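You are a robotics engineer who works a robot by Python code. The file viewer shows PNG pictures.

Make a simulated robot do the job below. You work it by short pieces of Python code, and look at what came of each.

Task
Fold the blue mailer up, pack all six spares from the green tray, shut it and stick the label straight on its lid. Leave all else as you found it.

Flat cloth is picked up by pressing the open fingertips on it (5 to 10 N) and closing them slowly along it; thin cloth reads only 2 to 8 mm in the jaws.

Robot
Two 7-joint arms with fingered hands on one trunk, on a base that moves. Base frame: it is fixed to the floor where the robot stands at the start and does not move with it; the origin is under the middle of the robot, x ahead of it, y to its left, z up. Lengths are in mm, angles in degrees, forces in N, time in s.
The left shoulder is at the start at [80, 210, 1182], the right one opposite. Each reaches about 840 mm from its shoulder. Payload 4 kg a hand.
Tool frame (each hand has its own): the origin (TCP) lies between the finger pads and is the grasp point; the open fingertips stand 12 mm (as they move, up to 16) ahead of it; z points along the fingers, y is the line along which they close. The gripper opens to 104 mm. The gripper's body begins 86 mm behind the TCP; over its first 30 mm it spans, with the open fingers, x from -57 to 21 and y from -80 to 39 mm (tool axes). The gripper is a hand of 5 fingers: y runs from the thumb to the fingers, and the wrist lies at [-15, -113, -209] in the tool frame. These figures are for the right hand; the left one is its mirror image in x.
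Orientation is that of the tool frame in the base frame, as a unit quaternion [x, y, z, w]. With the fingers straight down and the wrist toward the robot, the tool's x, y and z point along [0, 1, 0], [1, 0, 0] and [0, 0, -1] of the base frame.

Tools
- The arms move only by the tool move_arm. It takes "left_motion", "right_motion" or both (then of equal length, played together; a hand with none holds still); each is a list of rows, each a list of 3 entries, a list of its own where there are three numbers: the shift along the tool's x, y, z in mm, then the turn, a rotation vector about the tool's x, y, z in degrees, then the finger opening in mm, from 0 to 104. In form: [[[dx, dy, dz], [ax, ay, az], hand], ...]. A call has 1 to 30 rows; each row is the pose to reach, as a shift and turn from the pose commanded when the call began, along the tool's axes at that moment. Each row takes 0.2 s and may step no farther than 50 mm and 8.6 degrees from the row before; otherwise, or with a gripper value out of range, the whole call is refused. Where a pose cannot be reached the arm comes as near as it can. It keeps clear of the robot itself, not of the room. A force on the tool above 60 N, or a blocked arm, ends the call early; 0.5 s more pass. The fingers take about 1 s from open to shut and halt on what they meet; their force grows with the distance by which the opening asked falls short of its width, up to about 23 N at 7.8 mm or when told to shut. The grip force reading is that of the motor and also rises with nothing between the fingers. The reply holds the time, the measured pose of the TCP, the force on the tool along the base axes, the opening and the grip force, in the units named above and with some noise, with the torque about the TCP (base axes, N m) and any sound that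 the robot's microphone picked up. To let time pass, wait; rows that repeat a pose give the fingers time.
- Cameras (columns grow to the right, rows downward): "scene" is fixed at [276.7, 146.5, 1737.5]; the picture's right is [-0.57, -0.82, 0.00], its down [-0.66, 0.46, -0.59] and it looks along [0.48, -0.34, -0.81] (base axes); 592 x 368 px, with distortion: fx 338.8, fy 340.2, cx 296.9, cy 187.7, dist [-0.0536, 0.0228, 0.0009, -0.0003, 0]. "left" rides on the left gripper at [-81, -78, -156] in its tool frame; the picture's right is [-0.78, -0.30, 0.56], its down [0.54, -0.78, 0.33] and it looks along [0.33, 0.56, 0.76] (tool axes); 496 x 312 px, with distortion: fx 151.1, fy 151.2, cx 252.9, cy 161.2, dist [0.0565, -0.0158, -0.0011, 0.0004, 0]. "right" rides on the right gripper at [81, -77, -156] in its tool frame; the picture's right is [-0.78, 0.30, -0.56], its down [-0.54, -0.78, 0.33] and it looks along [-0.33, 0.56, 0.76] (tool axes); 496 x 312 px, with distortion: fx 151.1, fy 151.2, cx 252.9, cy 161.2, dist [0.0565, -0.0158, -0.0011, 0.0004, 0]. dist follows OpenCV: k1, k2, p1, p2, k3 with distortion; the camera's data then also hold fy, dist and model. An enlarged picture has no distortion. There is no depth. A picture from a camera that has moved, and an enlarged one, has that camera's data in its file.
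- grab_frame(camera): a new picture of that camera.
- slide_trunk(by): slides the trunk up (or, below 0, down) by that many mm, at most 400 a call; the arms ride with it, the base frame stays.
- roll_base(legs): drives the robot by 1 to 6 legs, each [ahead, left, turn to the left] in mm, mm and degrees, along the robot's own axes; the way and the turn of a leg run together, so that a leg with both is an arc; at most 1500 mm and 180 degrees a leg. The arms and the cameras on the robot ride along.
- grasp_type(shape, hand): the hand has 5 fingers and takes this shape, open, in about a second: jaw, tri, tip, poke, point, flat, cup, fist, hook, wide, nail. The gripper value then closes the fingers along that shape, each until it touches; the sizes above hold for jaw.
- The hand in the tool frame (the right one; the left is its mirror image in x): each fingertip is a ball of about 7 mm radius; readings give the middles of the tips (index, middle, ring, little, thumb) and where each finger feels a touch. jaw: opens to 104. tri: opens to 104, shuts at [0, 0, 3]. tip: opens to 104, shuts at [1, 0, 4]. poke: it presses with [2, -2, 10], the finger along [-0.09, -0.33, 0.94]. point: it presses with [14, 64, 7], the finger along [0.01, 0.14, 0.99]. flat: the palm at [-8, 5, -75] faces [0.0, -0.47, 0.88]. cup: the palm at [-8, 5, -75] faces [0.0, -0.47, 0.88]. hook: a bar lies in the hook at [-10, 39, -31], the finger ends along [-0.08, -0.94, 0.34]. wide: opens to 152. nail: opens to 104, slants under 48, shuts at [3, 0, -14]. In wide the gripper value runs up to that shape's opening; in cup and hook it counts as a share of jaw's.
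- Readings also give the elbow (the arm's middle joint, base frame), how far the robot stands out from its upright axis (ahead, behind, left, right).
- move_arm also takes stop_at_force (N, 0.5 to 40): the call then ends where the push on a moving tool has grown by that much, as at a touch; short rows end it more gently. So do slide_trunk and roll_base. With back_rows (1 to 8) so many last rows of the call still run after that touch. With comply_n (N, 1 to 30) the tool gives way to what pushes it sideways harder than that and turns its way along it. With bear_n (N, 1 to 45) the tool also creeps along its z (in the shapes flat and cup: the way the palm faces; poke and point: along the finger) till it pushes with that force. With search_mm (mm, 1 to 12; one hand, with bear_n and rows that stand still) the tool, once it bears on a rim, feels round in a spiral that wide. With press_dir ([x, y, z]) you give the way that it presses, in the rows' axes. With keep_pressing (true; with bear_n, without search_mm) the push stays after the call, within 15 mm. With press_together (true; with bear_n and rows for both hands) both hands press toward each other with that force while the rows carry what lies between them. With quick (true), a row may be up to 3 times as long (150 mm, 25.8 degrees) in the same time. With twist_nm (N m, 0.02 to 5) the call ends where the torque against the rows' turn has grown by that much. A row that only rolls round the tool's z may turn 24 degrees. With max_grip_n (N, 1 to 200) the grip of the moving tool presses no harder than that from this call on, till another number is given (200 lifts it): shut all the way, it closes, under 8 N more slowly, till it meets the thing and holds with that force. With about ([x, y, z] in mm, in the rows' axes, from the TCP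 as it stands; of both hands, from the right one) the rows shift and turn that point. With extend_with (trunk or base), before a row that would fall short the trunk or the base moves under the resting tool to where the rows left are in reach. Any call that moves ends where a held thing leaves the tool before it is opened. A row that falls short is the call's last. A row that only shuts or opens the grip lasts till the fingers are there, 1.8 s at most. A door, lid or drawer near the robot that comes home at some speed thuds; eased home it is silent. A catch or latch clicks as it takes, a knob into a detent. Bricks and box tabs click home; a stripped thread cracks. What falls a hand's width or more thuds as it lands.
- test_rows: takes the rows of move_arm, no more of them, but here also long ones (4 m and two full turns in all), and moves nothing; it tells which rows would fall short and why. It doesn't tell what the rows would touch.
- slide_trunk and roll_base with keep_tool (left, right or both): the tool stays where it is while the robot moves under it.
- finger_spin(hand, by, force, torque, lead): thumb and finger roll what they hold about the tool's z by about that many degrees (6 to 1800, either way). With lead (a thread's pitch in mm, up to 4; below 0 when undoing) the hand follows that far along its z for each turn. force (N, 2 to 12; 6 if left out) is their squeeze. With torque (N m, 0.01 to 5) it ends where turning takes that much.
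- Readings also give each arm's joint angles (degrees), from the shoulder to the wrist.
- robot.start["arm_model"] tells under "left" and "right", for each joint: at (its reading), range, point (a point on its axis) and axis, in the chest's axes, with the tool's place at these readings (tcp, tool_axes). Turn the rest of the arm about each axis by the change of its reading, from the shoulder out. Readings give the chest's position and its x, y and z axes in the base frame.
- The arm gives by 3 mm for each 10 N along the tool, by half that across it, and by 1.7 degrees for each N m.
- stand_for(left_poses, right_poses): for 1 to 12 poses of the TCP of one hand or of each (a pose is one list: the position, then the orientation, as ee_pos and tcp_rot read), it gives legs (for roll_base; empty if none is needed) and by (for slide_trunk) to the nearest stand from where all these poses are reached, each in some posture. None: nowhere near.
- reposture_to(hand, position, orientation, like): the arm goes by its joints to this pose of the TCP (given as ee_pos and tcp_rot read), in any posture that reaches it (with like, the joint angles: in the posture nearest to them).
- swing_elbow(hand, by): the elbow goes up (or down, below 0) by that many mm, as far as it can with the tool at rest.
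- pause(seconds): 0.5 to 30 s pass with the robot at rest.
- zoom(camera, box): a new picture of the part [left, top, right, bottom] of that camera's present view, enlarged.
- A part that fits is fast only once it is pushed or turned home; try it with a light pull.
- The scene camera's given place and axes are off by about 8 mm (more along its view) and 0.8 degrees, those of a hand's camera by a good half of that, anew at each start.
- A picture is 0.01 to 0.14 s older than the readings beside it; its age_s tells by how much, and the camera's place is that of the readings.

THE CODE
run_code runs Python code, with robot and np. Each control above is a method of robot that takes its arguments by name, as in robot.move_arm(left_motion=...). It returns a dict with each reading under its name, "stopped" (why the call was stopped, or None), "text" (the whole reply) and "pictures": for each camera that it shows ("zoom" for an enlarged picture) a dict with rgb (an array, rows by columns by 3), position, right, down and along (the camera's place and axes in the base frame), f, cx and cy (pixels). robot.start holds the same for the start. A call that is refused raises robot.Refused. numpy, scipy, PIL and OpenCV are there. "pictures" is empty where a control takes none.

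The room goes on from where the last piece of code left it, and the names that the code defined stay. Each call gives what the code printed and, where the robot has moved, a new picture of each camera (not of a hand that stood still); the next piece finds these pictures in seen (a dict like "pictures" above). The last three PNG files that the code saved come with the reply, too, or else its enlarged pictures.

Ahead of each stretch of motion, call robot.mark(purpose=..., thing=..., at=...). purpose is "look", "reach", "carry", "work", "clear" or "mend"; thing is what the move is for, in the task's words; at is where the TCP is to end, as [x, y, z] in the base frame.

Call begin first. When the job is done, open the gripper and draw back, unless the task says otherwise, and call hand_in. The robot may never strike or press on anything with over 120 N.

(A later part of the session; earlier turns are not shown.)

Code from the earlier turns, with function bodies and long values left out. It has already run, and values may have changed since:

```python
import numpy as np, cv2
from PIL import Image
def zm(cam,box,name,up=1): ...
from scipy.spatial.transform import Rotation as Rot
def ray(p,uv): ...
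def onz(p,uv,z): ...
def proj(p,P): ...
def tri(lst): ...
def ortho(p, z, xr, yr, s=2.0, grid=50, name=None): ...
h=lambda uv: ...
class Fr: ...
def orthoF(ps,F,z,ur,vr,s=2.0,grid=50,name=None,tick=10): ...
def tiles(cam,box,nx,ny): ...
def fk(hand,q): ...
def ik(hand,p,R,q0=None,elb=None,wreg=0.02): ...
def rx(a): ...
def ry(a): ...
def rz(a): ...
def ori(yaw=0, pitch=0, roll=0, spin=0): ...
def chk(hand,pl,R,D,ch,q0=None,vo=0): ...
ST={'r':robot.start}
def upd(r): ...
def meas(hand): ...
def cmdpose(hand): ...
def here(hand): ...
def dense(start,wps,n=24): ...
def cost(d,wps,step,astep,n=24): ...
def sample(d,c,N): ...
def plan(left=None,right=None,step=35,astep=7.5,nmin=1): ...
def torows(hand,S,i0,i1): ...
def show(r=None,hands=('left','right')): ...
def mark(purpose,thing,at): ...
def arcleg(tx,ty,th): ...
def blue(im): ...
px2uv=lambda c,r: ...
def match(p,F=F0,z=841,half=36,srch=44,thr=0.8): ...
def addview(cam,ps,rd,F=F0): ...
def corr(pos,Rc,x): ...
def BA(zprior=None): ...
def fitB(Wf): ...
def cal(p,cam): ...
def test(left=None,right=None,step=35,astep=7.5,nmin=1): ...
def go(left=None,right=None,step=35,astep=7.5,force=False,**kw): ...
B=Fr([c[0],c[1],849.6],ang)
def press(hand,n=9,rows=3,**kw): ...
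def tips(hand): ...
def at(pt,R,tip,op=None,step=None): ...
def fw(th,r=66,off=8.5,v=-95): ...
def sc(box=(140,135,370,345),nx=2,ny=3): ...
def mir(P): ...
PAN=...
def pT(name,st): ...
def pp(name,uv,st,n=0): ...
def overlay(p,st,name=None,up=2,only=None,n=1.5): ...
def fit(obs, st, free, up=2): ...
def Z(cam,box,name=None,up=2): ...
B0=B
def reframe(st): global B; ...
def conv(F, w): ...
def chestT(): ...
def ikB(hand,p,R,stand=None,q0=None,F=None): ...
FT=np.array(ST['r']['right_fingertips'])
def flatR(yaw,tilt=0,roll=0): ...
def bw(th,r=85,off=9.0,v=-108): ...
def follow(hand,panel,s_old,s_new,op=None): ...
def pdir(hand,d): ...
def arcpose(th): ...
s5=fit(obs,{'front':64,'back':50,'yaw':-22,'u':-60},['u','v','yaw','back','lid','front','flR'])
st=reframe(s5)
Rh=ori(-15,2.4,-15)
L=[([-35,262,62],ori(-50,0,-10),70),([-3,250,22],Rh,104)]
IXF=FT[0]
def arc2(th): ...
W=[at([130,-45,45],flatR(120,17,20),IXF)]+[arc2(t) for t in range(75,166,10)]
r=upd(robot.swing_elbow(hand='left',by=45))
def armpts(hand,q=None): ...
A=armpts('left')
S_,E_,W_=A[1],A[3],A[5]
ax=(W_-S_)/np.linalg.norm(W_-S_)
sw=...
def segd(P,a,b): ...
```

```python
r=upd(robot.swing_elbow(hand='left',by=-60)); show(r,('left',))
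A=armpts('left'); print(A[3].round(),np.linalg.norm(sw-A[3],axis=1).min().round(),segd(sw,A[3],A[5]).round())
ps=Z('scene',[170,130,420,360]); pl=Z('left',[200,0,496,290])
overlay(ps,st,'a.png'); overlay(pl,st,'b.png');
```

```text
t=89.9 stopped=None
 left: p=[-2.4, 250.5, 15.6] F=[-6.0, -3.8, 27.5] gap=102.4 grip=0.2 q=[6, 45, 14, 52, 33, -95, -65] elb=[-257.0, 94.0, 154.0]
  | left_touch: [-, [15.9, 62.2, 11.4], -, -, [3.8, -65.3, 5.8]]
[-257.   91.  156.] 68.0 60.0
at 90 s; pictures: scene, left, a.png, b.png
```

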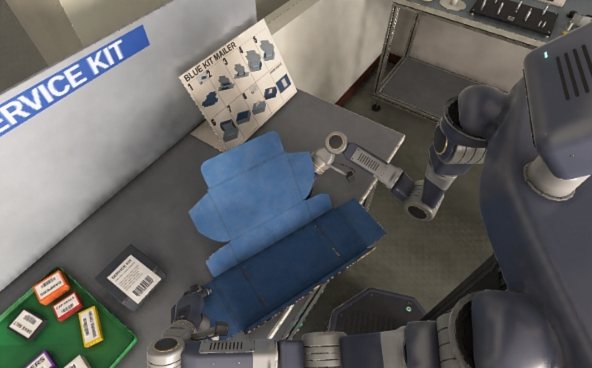

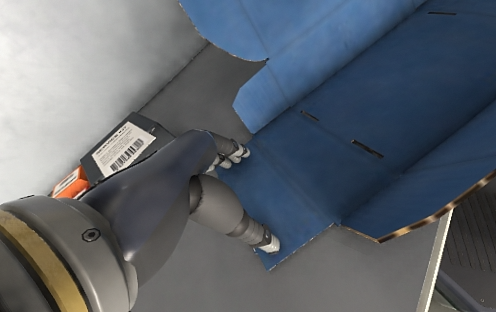

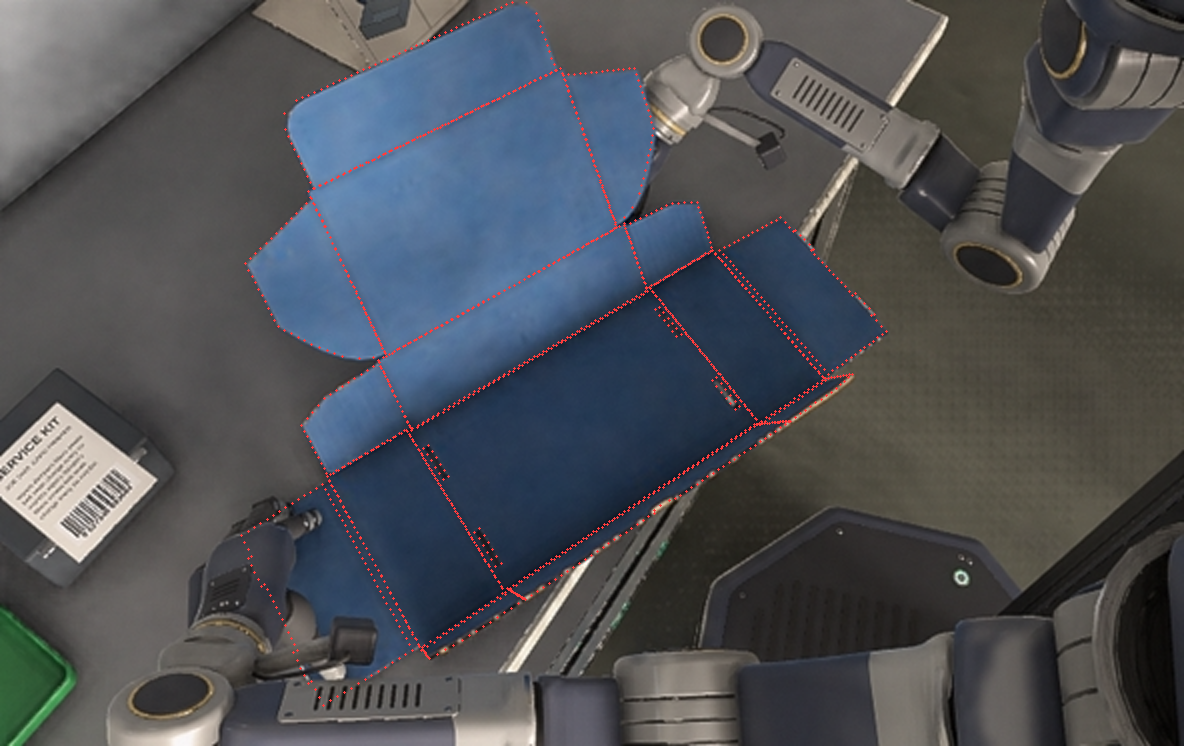

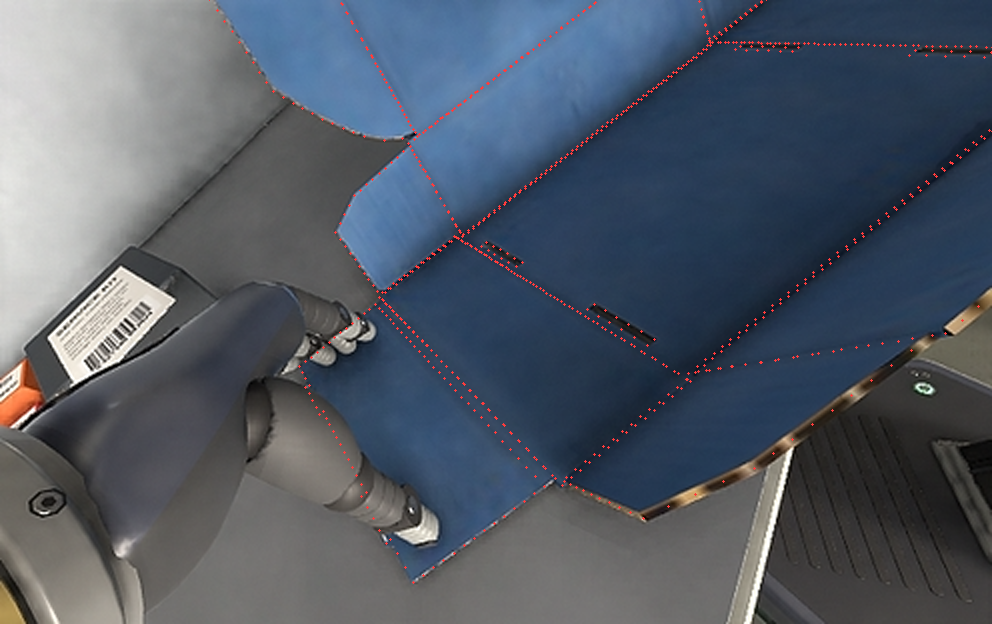

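```python
W=[at([130,-45,45],flatR(120,17,20),IXF)]+[arc2(t) for t in (75,85,95,105,115,125,135,142)]
mark('work','blue mailer back wall',W[-1][0])
r=go(right=W,step=12,astep=6,hold=1); print(tips('right'))
ps=Z('scene',[170,150,420,368]); pl=Z('left',[200,0,496,290]); pr=Z('right',[40,0,400,260])
s_=dict(st,back=142)
overlay(ps,s_,'a.png'); overlay(pl,s_,'b.png'); overlay(pr,s_,'c.png');
```

```text
t=93.8 stopped=None
 left: p=[-1.8, 250.6, 15.7] F=[-4.1, -3.4, 26.3] gap=99.3 grip=0.0 q=[6, 45, 14, 52, 33, -95, -65] elb=[-253.0, 96.0, 156.0]
 right: p=[70.6, -134.6, 38.6] F=[2.4, -0.4, 3.0] gap=0.0 grip=0.0 q=[72, 18, -69, 112, 50, -100, -52] elb=[-44.0, -419.0, 92.0]
  | left_touch: [-, [15.1, 62.9, 11.7], [31.7, 63.5, 6.0], -, [4.8, -65.8, 5.8]]
  | right_touch: [[14.7, 101.8, -23.7], -, -, -, -]
  | right joints allow a turn about the tool's z of: [180.0, -180.0]
[[ 27.3 -44.2  62.2]
 [ 46.4 -31.6  53.5]
 [ 69.5 -30.5  58. ]
 [ 97.8 -43.   70.6]
 [ 13.4 -93.   84.3]]
at 94 s; pictures: scene, right, left, a.png, b.png, c.png
```

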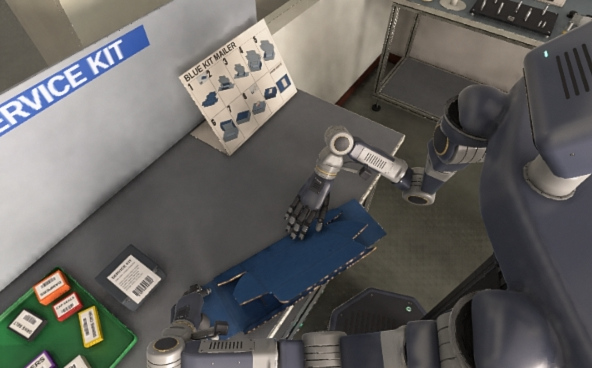

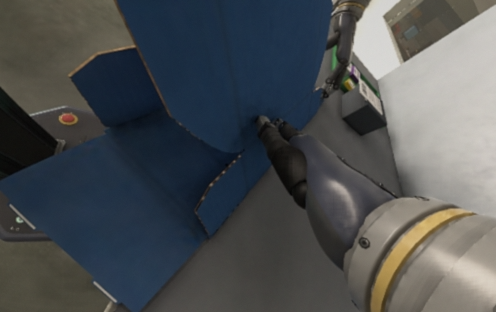

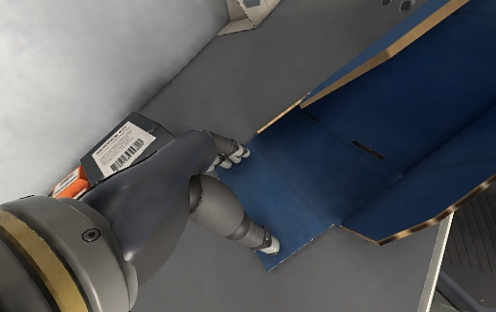

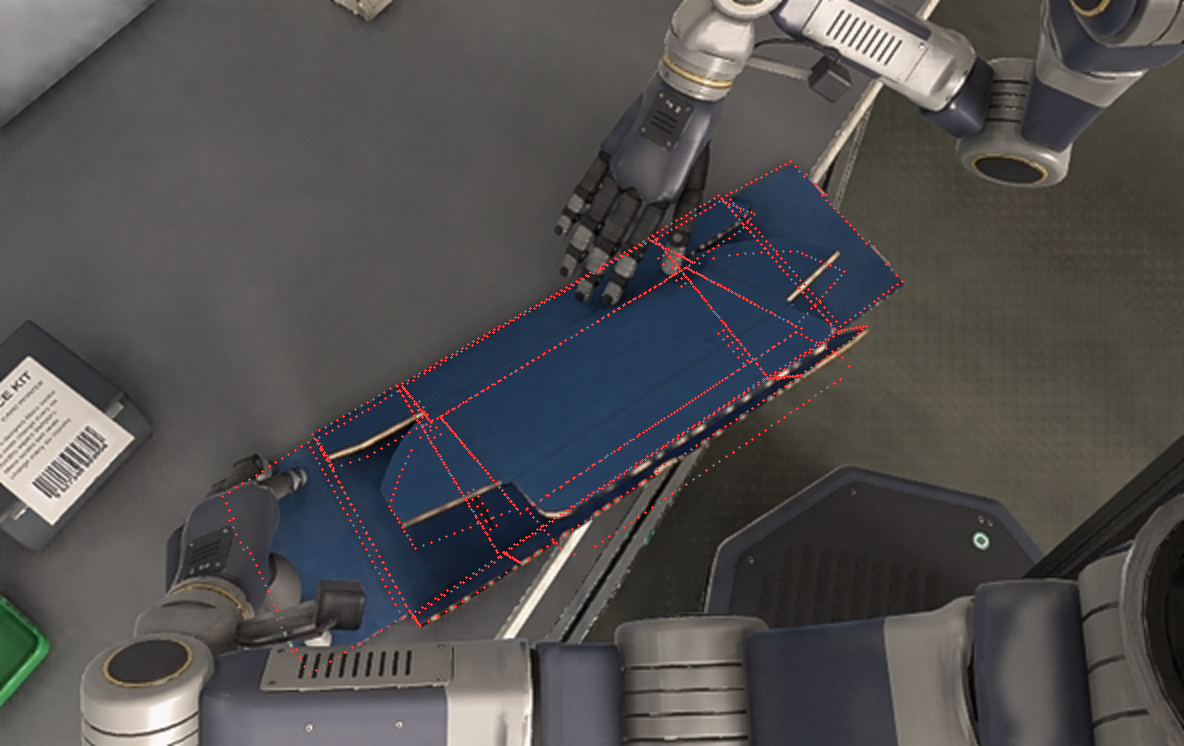

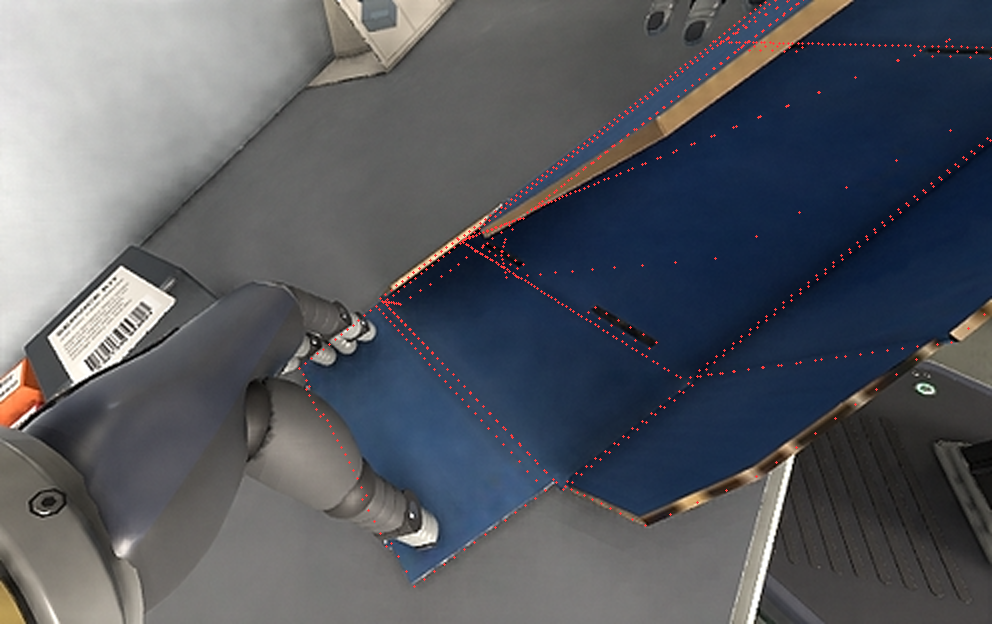

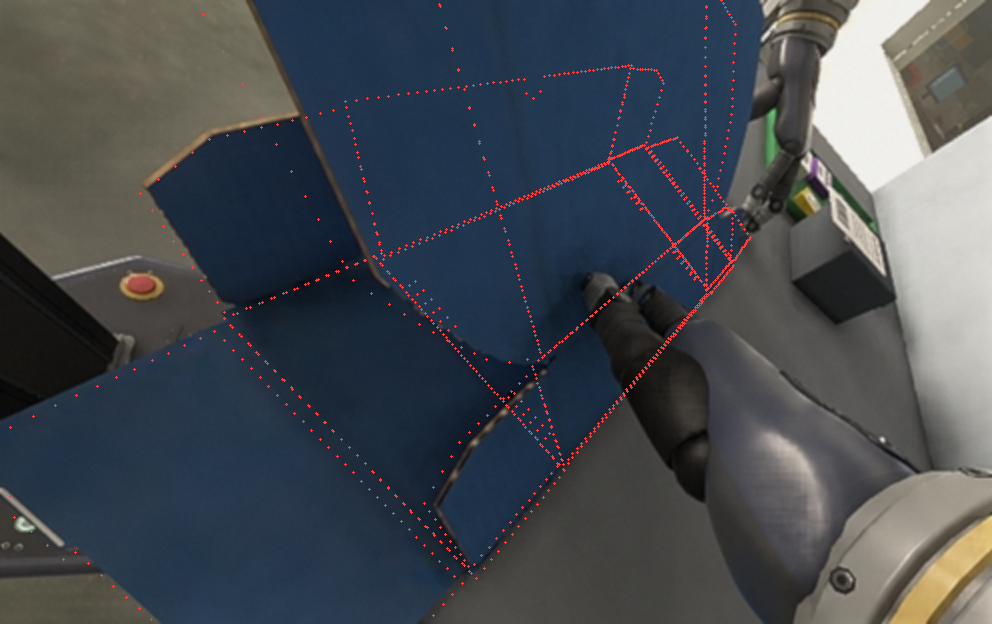

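```python
pq=Z('scene',[240,290,360,368]); im=cv2.resize(pq['rgb'],None,fx=2,fy=2,interpolation=cv2.INTER_CUBIC)
A=armpts('left')
def dot(im,p,P,col,txt=None,up=2):
    for a in (proj(p,B.w(P))+0.5)*up-0.5:
        cv2.circle(im,(int(a[0]),int(a[1])),3,col,-1)
    if txt: cv2.putText(im,txt,(int(a[0])+5,int(a[1])),0,0.5,col,1)
dot(im,pq,np.linspace(A[3],A[5],12),(0,255,0)); dot(im,pq,np.linspace(A[3],A[1],12),(0,255,255))
for t in (137,145,150,155,160):
    P=pp('tuck',[(368,112.5),(380,108),(385,96),(385,70),(385,40)],dict(back=t)); dot(im,pq,P,(255,60,60),f'{t} w{P[2,2]:.0f}')
Image.fromarray(im).save('a.png'); print(A[3],ST['r']['right_fingertips'])
```

```text
[-257.22618472   90.93780747  157.9320329 ] [[11.4, 98.8, -26.7], [-11.1, 104.6, -18.8], [-33.1, 97.8, -23.6], [-55.3, 76.2, -36.1], [41.3, 56.7, -46.6]]
at 94 s; pictures: a.png
```

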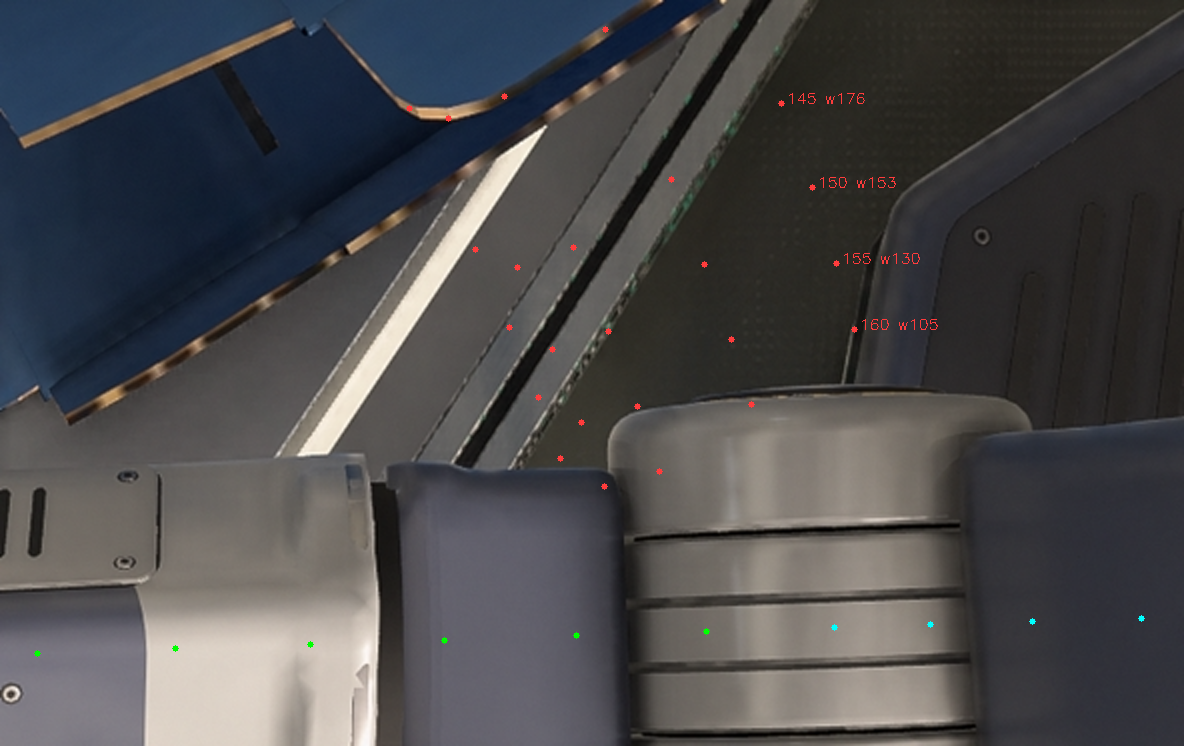

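```python
W=[arc2(t) for t in (150,158,165,172)]
mark('work','blue mailer back wall',W[-1][0])
r=go(right=W,step=7,hold=2); print(tips('right'),r['right_fingertips'])
ps=Z('scene',[170,150,420,368],'a.png'); pl=Z('left',[200,0,496,290],'b.png'); pr=Z('right',[40,0,400,260],'c.png')
```

```text
t=96.3 stopped=None
 left: p=[-0.6, 250.4, 14.4] F=[-3.4, -1.3, 24.5] gap=102.8 grip=0.1 q=[6, 45, 14, 52, 33, -95, -65] elb=[-257.0, 95.0, 155.0]
 right: p=[46.2, -137.6, 14.4] F=[8.0, -5.0, 25.6] gap=0.0 grip=0.1 q=[86, -11, -67, 117, 28, -104, -67] elb=[-167.0, -327.0, 89.0]
  | left_mean force: [-3.56, -1.09, 24.55]
  | left_touch: [-, [14.5, 62.7, 10.5], -, -, [5.6, -64.3, 5.9]]
  | right_mean force: [9.51, -7.34, 25.85]
  | right_touch: [[13.9, 104.5, -28.1], [-7.9, 106.7, -15.1], -, -, [48.4, 58.1, -39.3]]
  | right joints allow a turn about the tool's z of: [50.0, -190.0]
[[ 19.9 -41.4  44.7]
 [ 39.5 -30.5  34.1]
 [ 63.5 -35.7  37.2]
 [ 89.5 -53.3  48.7]
 [ -1.6 -89.5  62.8]] [[11.1, 99.4, -29.4], [-10.4, 106.9, -19.6], [-33.1, 97.8, -23.6], [-55.3, 76.2, -36.1], [41.0, 55.6, -46.5]]
at 98 s; pictures: scene, right, left, a.png, b.png, c.png
```

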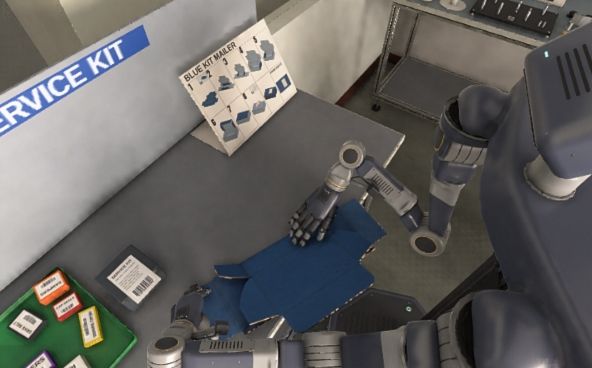

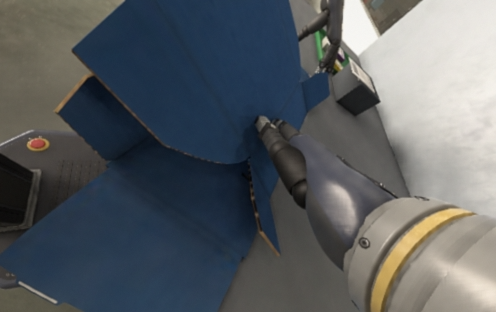

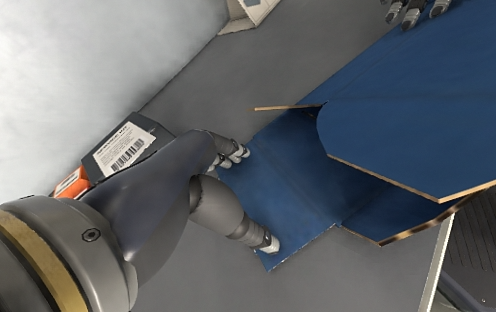

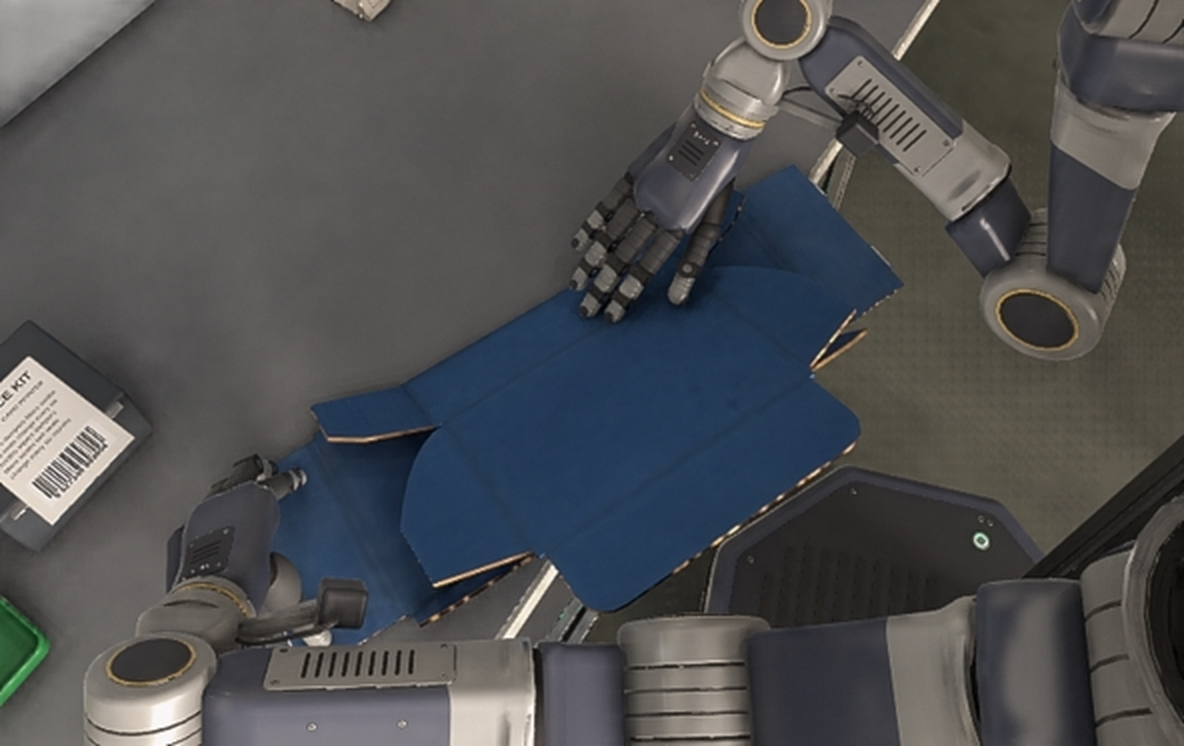

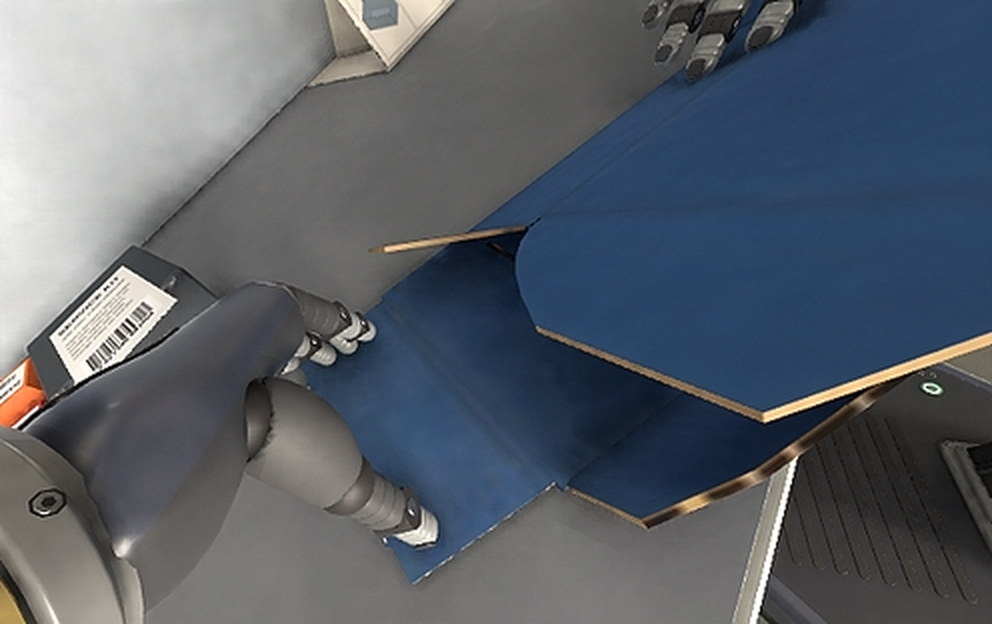

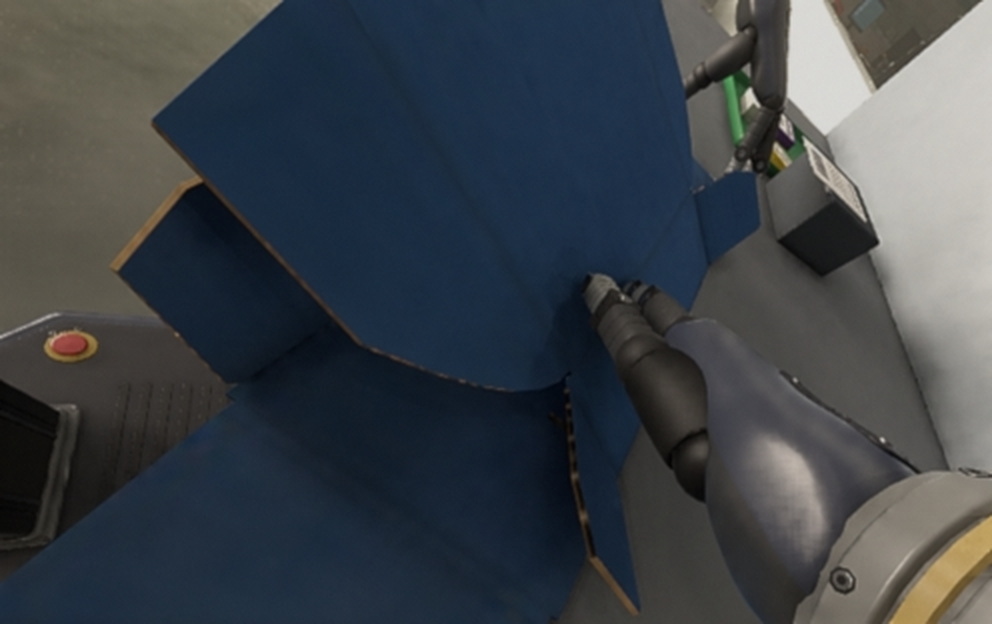

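```python
obs=[(ps,(792,166),'inR',(76,-282.7)),(ps,(903,285),'inR',(-76,-282.7)),(ps,(440,426),'lid',(156.4,117)),(ps,(434,585),'flL',(286,183)),(ps,(856,310),'flR',(286,-183)),(ps,(540,556),'lid',(316,117)),(ps,(812,376),'lid',(316,-117)),(ps,(328,441),'ebL',(138.7,202.5)),(ps,(311,406),'ebL',(87.5,202.5)),(ps,(866,331),'efR',(-138.7,-202.5)),
(pl,(765,415),'flL',(286,183)),(pl,(537,329),'flL',(226.5,183)),(pl,(414,583),'inL',(-76,282.7)),(pl,(528,227),'back',(156.4,125)),(pl,(646,524),'efL',(-138.7,202.5)),(pr,(153,121),'flR',(286,-183)),(pr,(637,612),'ebR',(138.7,-202.5)),(pr,(592,558),'ebR',(150.5,-177)),(pr,(567,376),'back',(156.4,-125)),(pr,(114,268),'efR',(-138.7,-202.5))]
s6=fit(obs,{'front':64,'back':150,'ebL':-30,'ebR':-30},['u','v','yaw','back','lid','front','ebL','ebR'])
overlay(ps,s6,'a.png'); overlay(pl,s6,'b.png'); overlay(pr,s6,'c.png');
```

```text
{'u': -1.6, 'v': -0.1, 'yaw': -0.4, 'back': 147.3, 'lid': 6.9, 'front': 65.1, 'ebL': -22.6, 'ebR': -33.6} res [ 2.4  1.1  3.3  0.5  0.6  1.4  1.7  1.7  1.6  2.5  0.5  1.6  1.3  0.6
  1.   1.3 15.2 24.7  5.4  2.3]
at 98 s; pictures: a.png, b.png, c.png
```

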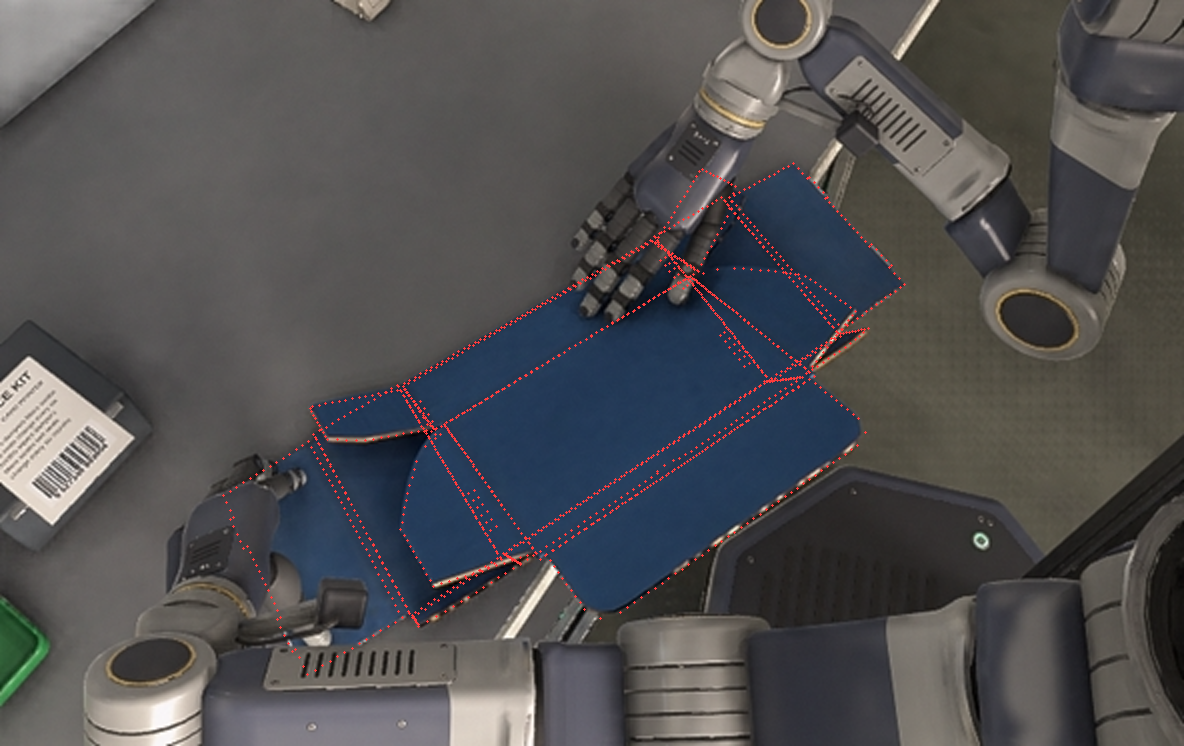

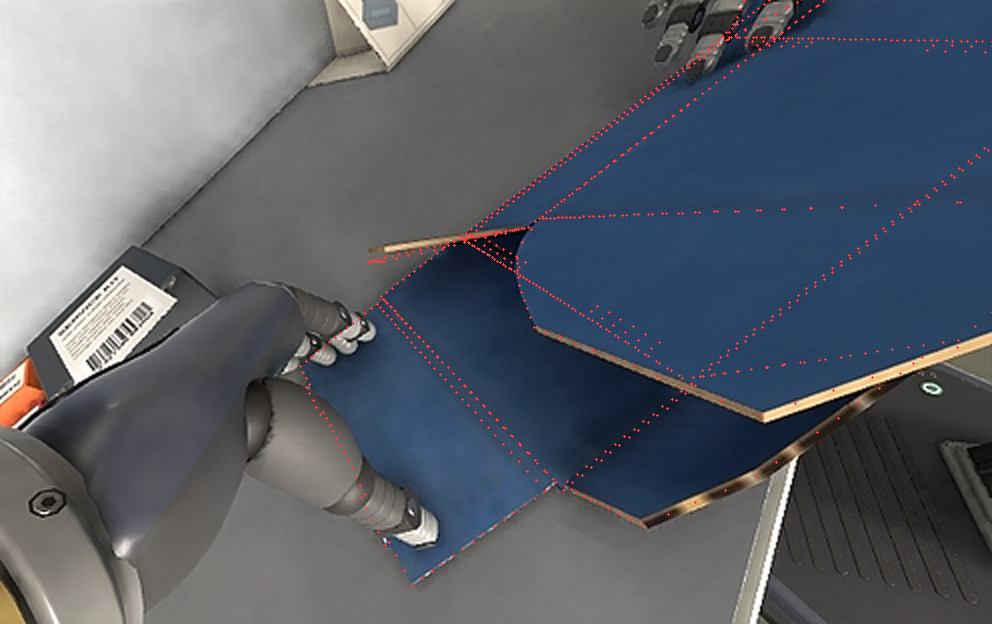

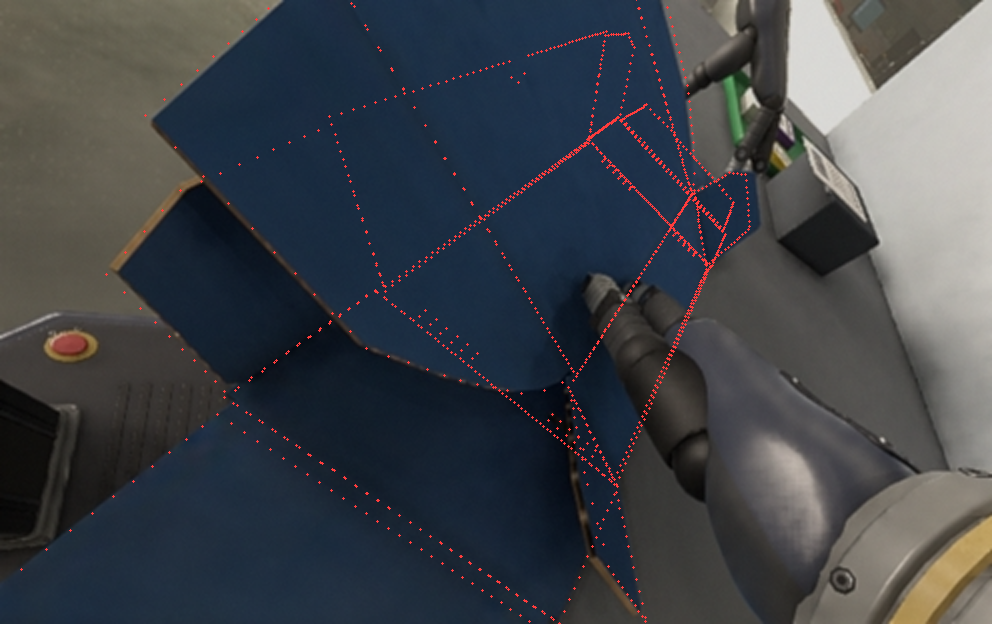

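```python
W=[arc2(t) for t in (148,135,120,105,90,76)]+[at([135,-130,85],flatR(120,18,5),IXF,None,30),at([120,-270,130],flatR(90,15,0),IXF,None,35)]
mark('clear','blue mailer back wall',W[-1][0])
r=go(right=W,step=16)
ps=Z('scene',[170,110,420,368],'a.png'); pl=Z('left',[150,0,496,290],'b.png'); pr=Z('right',[40,0,400,260],'c.png')
```

```text
Traceback (most recent call last):
  File "code51", line 4, in <module>
    r=go(right=W,step=16)
  File "code15", line 12, in go
    if not ok and not force: raise RuntimeError(t)
                             ^^^^^^^^^^^^^^^^^^^^^
RuntimeError: 19 rows: right hand would fall short: row 19 (row 19: joint 1, 6 at its end (1 is at the shoulder); short by 30.0 mm and 5.0 degrees; another posture of the arm reaches the last pose; with extend_with the robot looks for a place from which the rows are in reach)
at 98 s; pictures: scene
```

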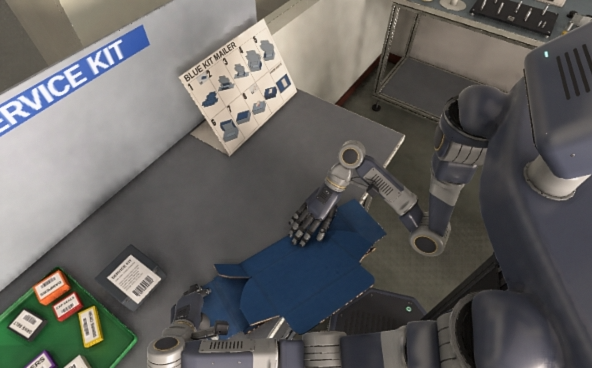

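```python
W=[arc2(t) for t in (148,135,120,105,90,76)]+[at([140,-100,70],flatR(125,18,5),IXF,None,30),conv(B0,at([110,-265,135],flatR(80,15,0),IXF,None,38))]
mark('clear','blue mailer back wall',W[-1][0])
r=go(right=W,step=16)
ps=Z('scene',[170,110,420,368],'a.png'); pl=Z('left',[150,0,496,290],'b.png'); pr=Z('right',[0,0,360,260],'c.png')
```

```text
t=103.4 stopped=None
 left: p=[-0.9, 250.6, 14.5] F=[-3.0, -3.6, 26.3] gap=96.8 grip=0.0 q=[6, 45, 14, 52, 33, -95, -65] elb=[-257.0, 94.0, 159.0]
 right: p=[306.8, -314.0, 106.9] F=[-0.2, 0.2, -0.7] gap=0.0 grip=0.1 q=[76, 53, -44, 68, 82, -105, -79] elb=[75.0, -502.0, 189.0]
  | left_touch: [-, [15.9, 61.9, 10.7], -, -, [5.6, -67.1, 6.1]]
  | right joints allow a turn about the tool's z of: [140.0, -100.0]
at 105 s; pictures: scene, right, left, a.png, b.png, c.png
```

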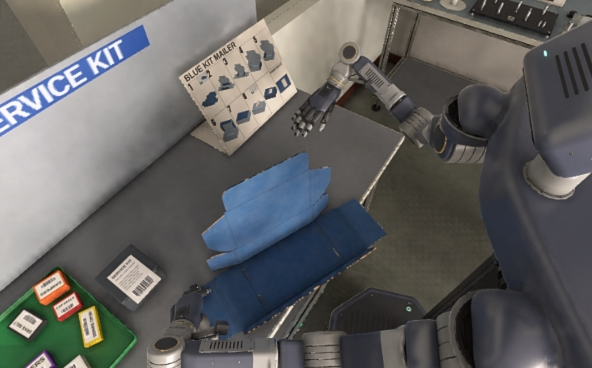

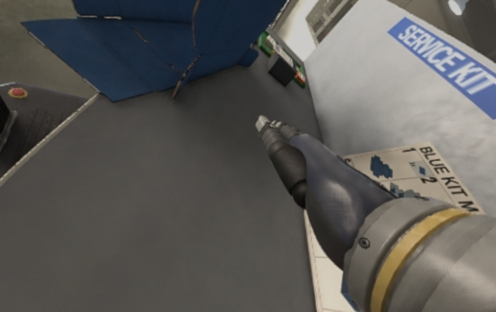

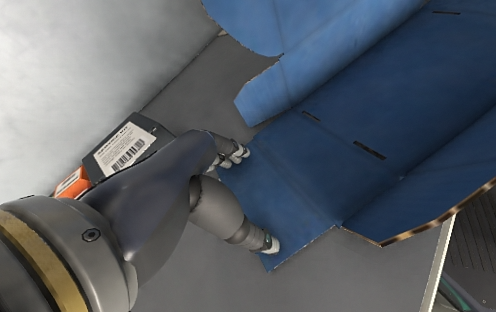

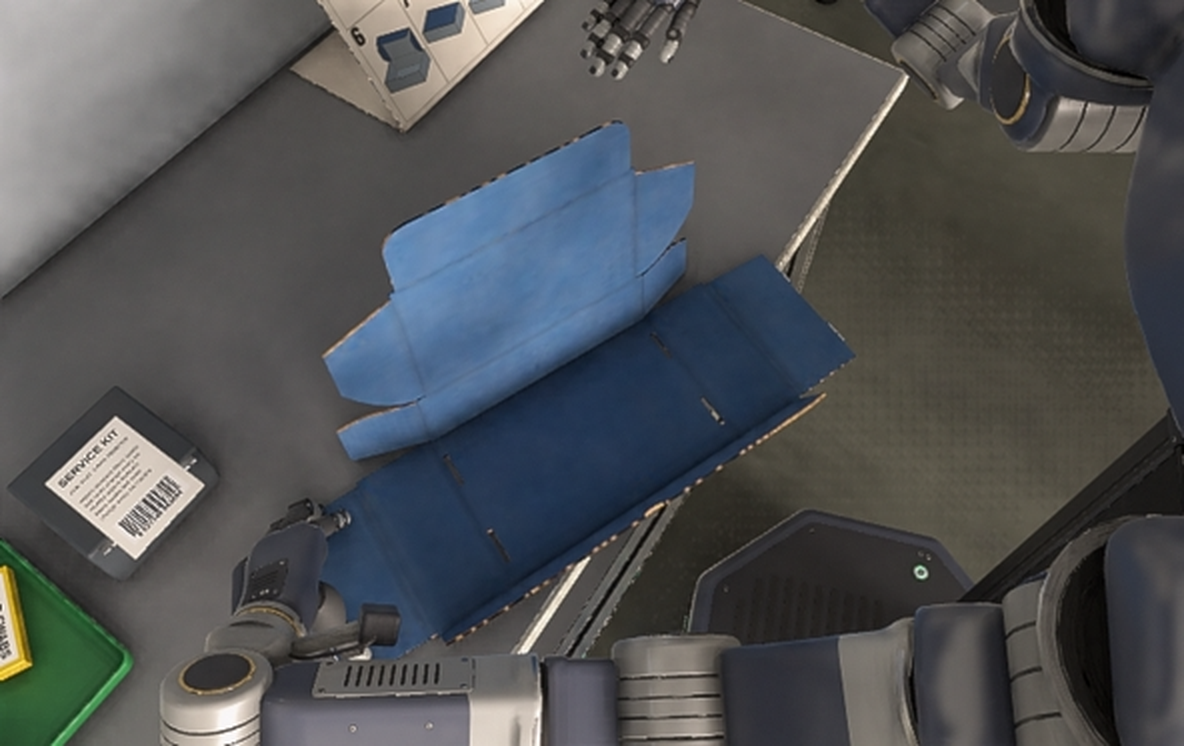

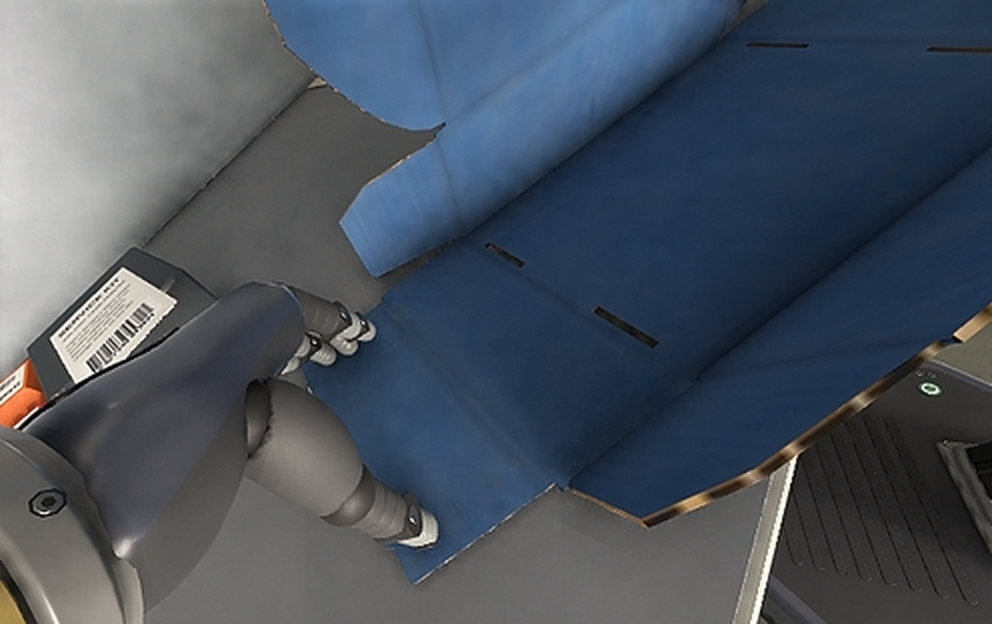

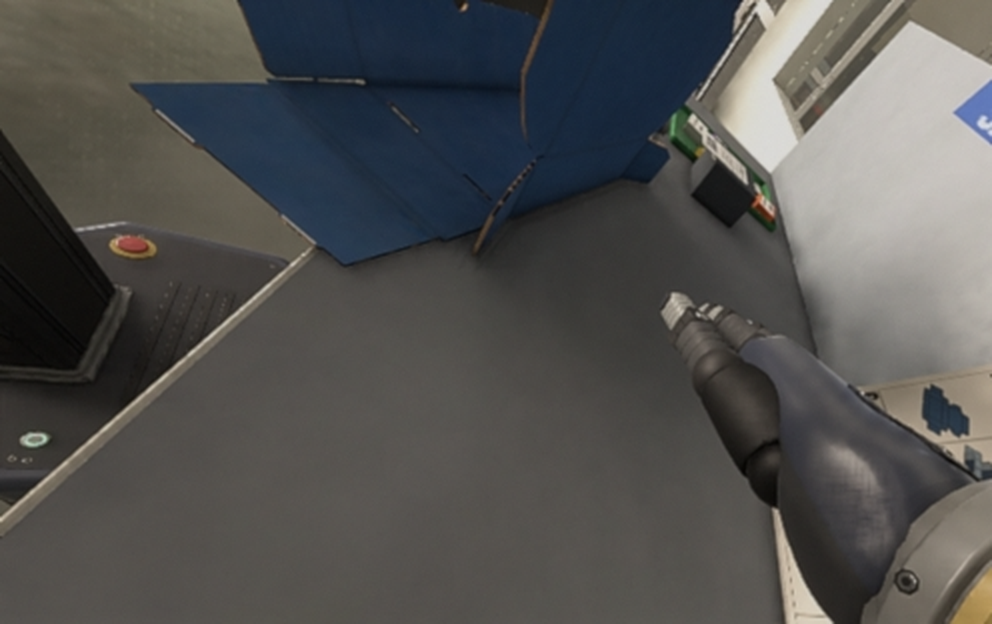

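```python
obs=[(ps,(761,255),'inR',(76,-282.7)),(ps,(854,355),'inR',(-76,-282.7)),(ps,(423,399),'lid',(156.4,117)),(ps,(322,355),'flL',(286,183)),(ps,(693,163),'flR',(286,-183)),(ps,(392,293),'lid',(316,117)),(ps,(634,172),'lid',(316,-117)),(ps,(337,432),'ebL',(138.7,202.5)),(ps,(352,459),'ebL',(87.5,202.5)),(ps,(685,240),'ebR',(138.7,-202.5)),(ps,(683,275),'ebR',(87.5,-202.5)),(ps,(825,396),'efR',(-138.7,-202.5)),
(pl,(414,583),'inL',(-76,282.7)),(pl,(340,223),'ebL',(138.7,202.5)),(pl,(371,274),'ebL',(87.5,202.5)),(pl,(445,125),'lid',(156.4,117)),(pl,(646,524),'efL',(-138.7,202.5)),(pr,(133,85),'inR',(-76,-282.7)),(pr,(345,265),'inR',(76,-282.7)),(pr,(477,253),'ebR',(87.5,-202.5))]
s6=fit(obs,{'front':64,'back':70,'ebL':-10,'ebR':-10},['u','v','yaw','back','lid','front','ebL','ebR'])
overlay(ps,s6,'a.png'); overlay(pl,s6,'b.png'); overlay(pr,s6,'c.png');
```

```text
{'u': -1.0, 'v': 1.1, 'yaw': -0.5, 'back': 85.1, 'lid': 0.3, 'front': 63.8, 'ebL': -19.1, 'ebR': -19.0} res [0.8 1.7 1.5 1.5 1.2 2.8 1.9 1.4 3.3 1.6 7.3 0.7 1.2 1.5 1.7 2.1 1.3 2.4
 1.  6.1]
at 105 s; pictures: a.png, b.png, c.png
```

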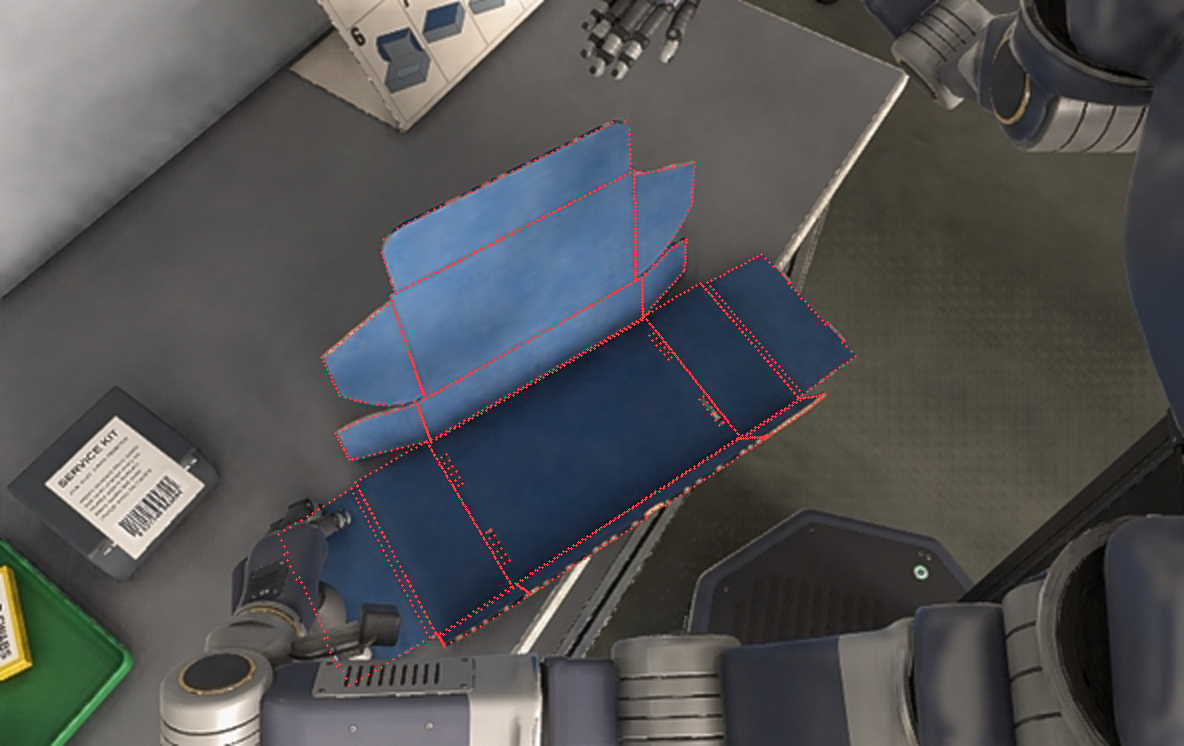

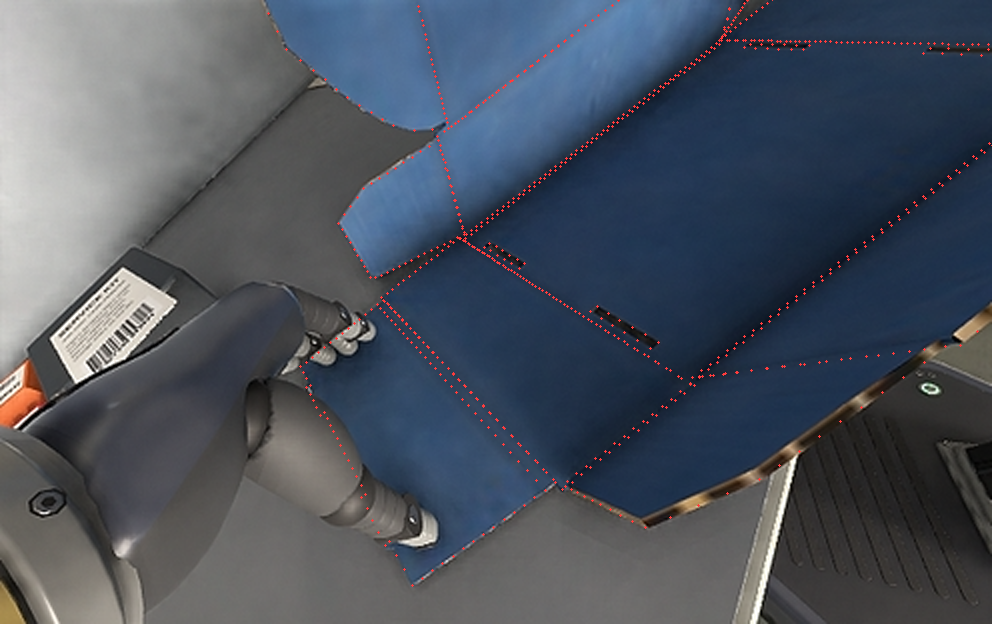

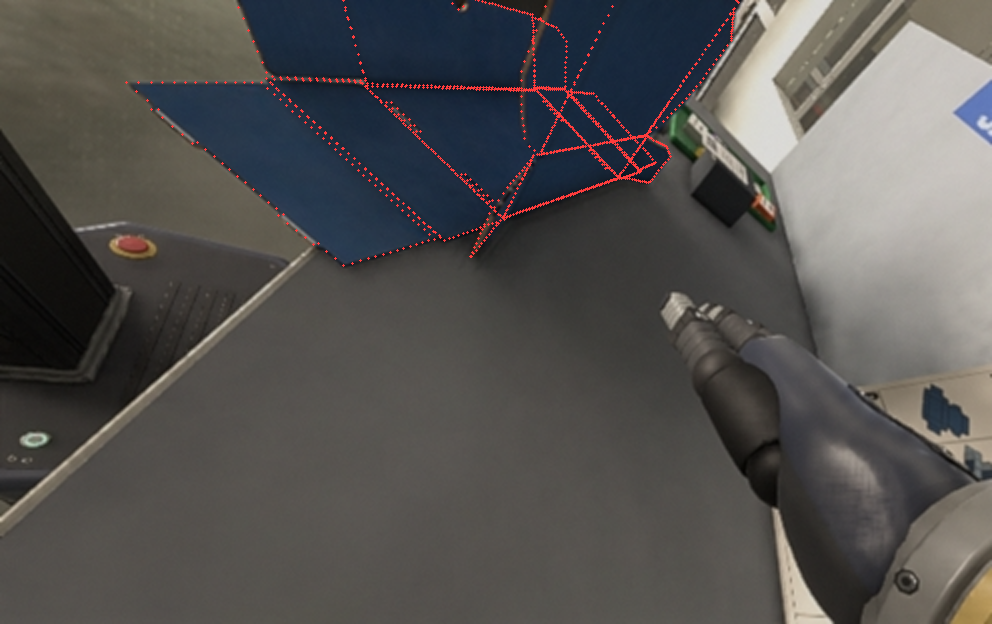

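```python
st=reframe(s6)
def robF():
    x,y,hd=ST['r']['robot x, y, heading']; return Fr([x,y,849.6],hd)
RF=robF()
L=[([-3,248,50],None,104,20),conv(RF,([465,120,135],ori(-75,0),104))]
print(L[-1][0].round(),test(left=L))
tgt=B.w([-505,-20,0]); leg=arcleg(tgt[0],tgt[1],B.ang); print(leg,B0.l(tgt))
# where both hands ride during the drive
x,y,hd=RF.o[0],RF.o[1],RF.ang; pr_=RF.l(B.w(tips('right')[1]))
for s in np.linspace(0,1,6):
    a=np.radians(leg[2]*s); k=1 if s==0 else np.sin(a/2)/(a/2)
    d=k*rz(hd+leg[2]*s/2)[:2,:2]@(np.array(leg[:2])*s); F=Fr([x+d[0],y+d[1],849.6],hd+leg[2]*s)
    print(B.l(F.w([465,120,135])).round(),B.l(F.w(pr_)).round(),B0.l(F.o).round())
```

```text
[-47. 142. 135.] (True, '7 rows: every row is in reach')
[-98.5, 303.8, -42.74] [-547.41178478  220.17995878    0.        ]
[-47. 142. 135.] [ 299. -211.  142.] [-448.  -75.    0.]
[-43. 134. 135.] [ 246. -266.  142.] [-485.  -24.    0.]
[-40. 126. 135.] [ 186. -313.  142.] [-514.   33.    0.]
[-39. 117. 135.] [ 120. -350.  142.] [-535.   94.    0.]
[-39. 109. 135.] [  49. -378.  142.] [-546.  156.    0.]
[-40. 100. 135.] [ -25. -394.  142.] [-547.  220.    0.]
at 107 s; pictures: scene
```

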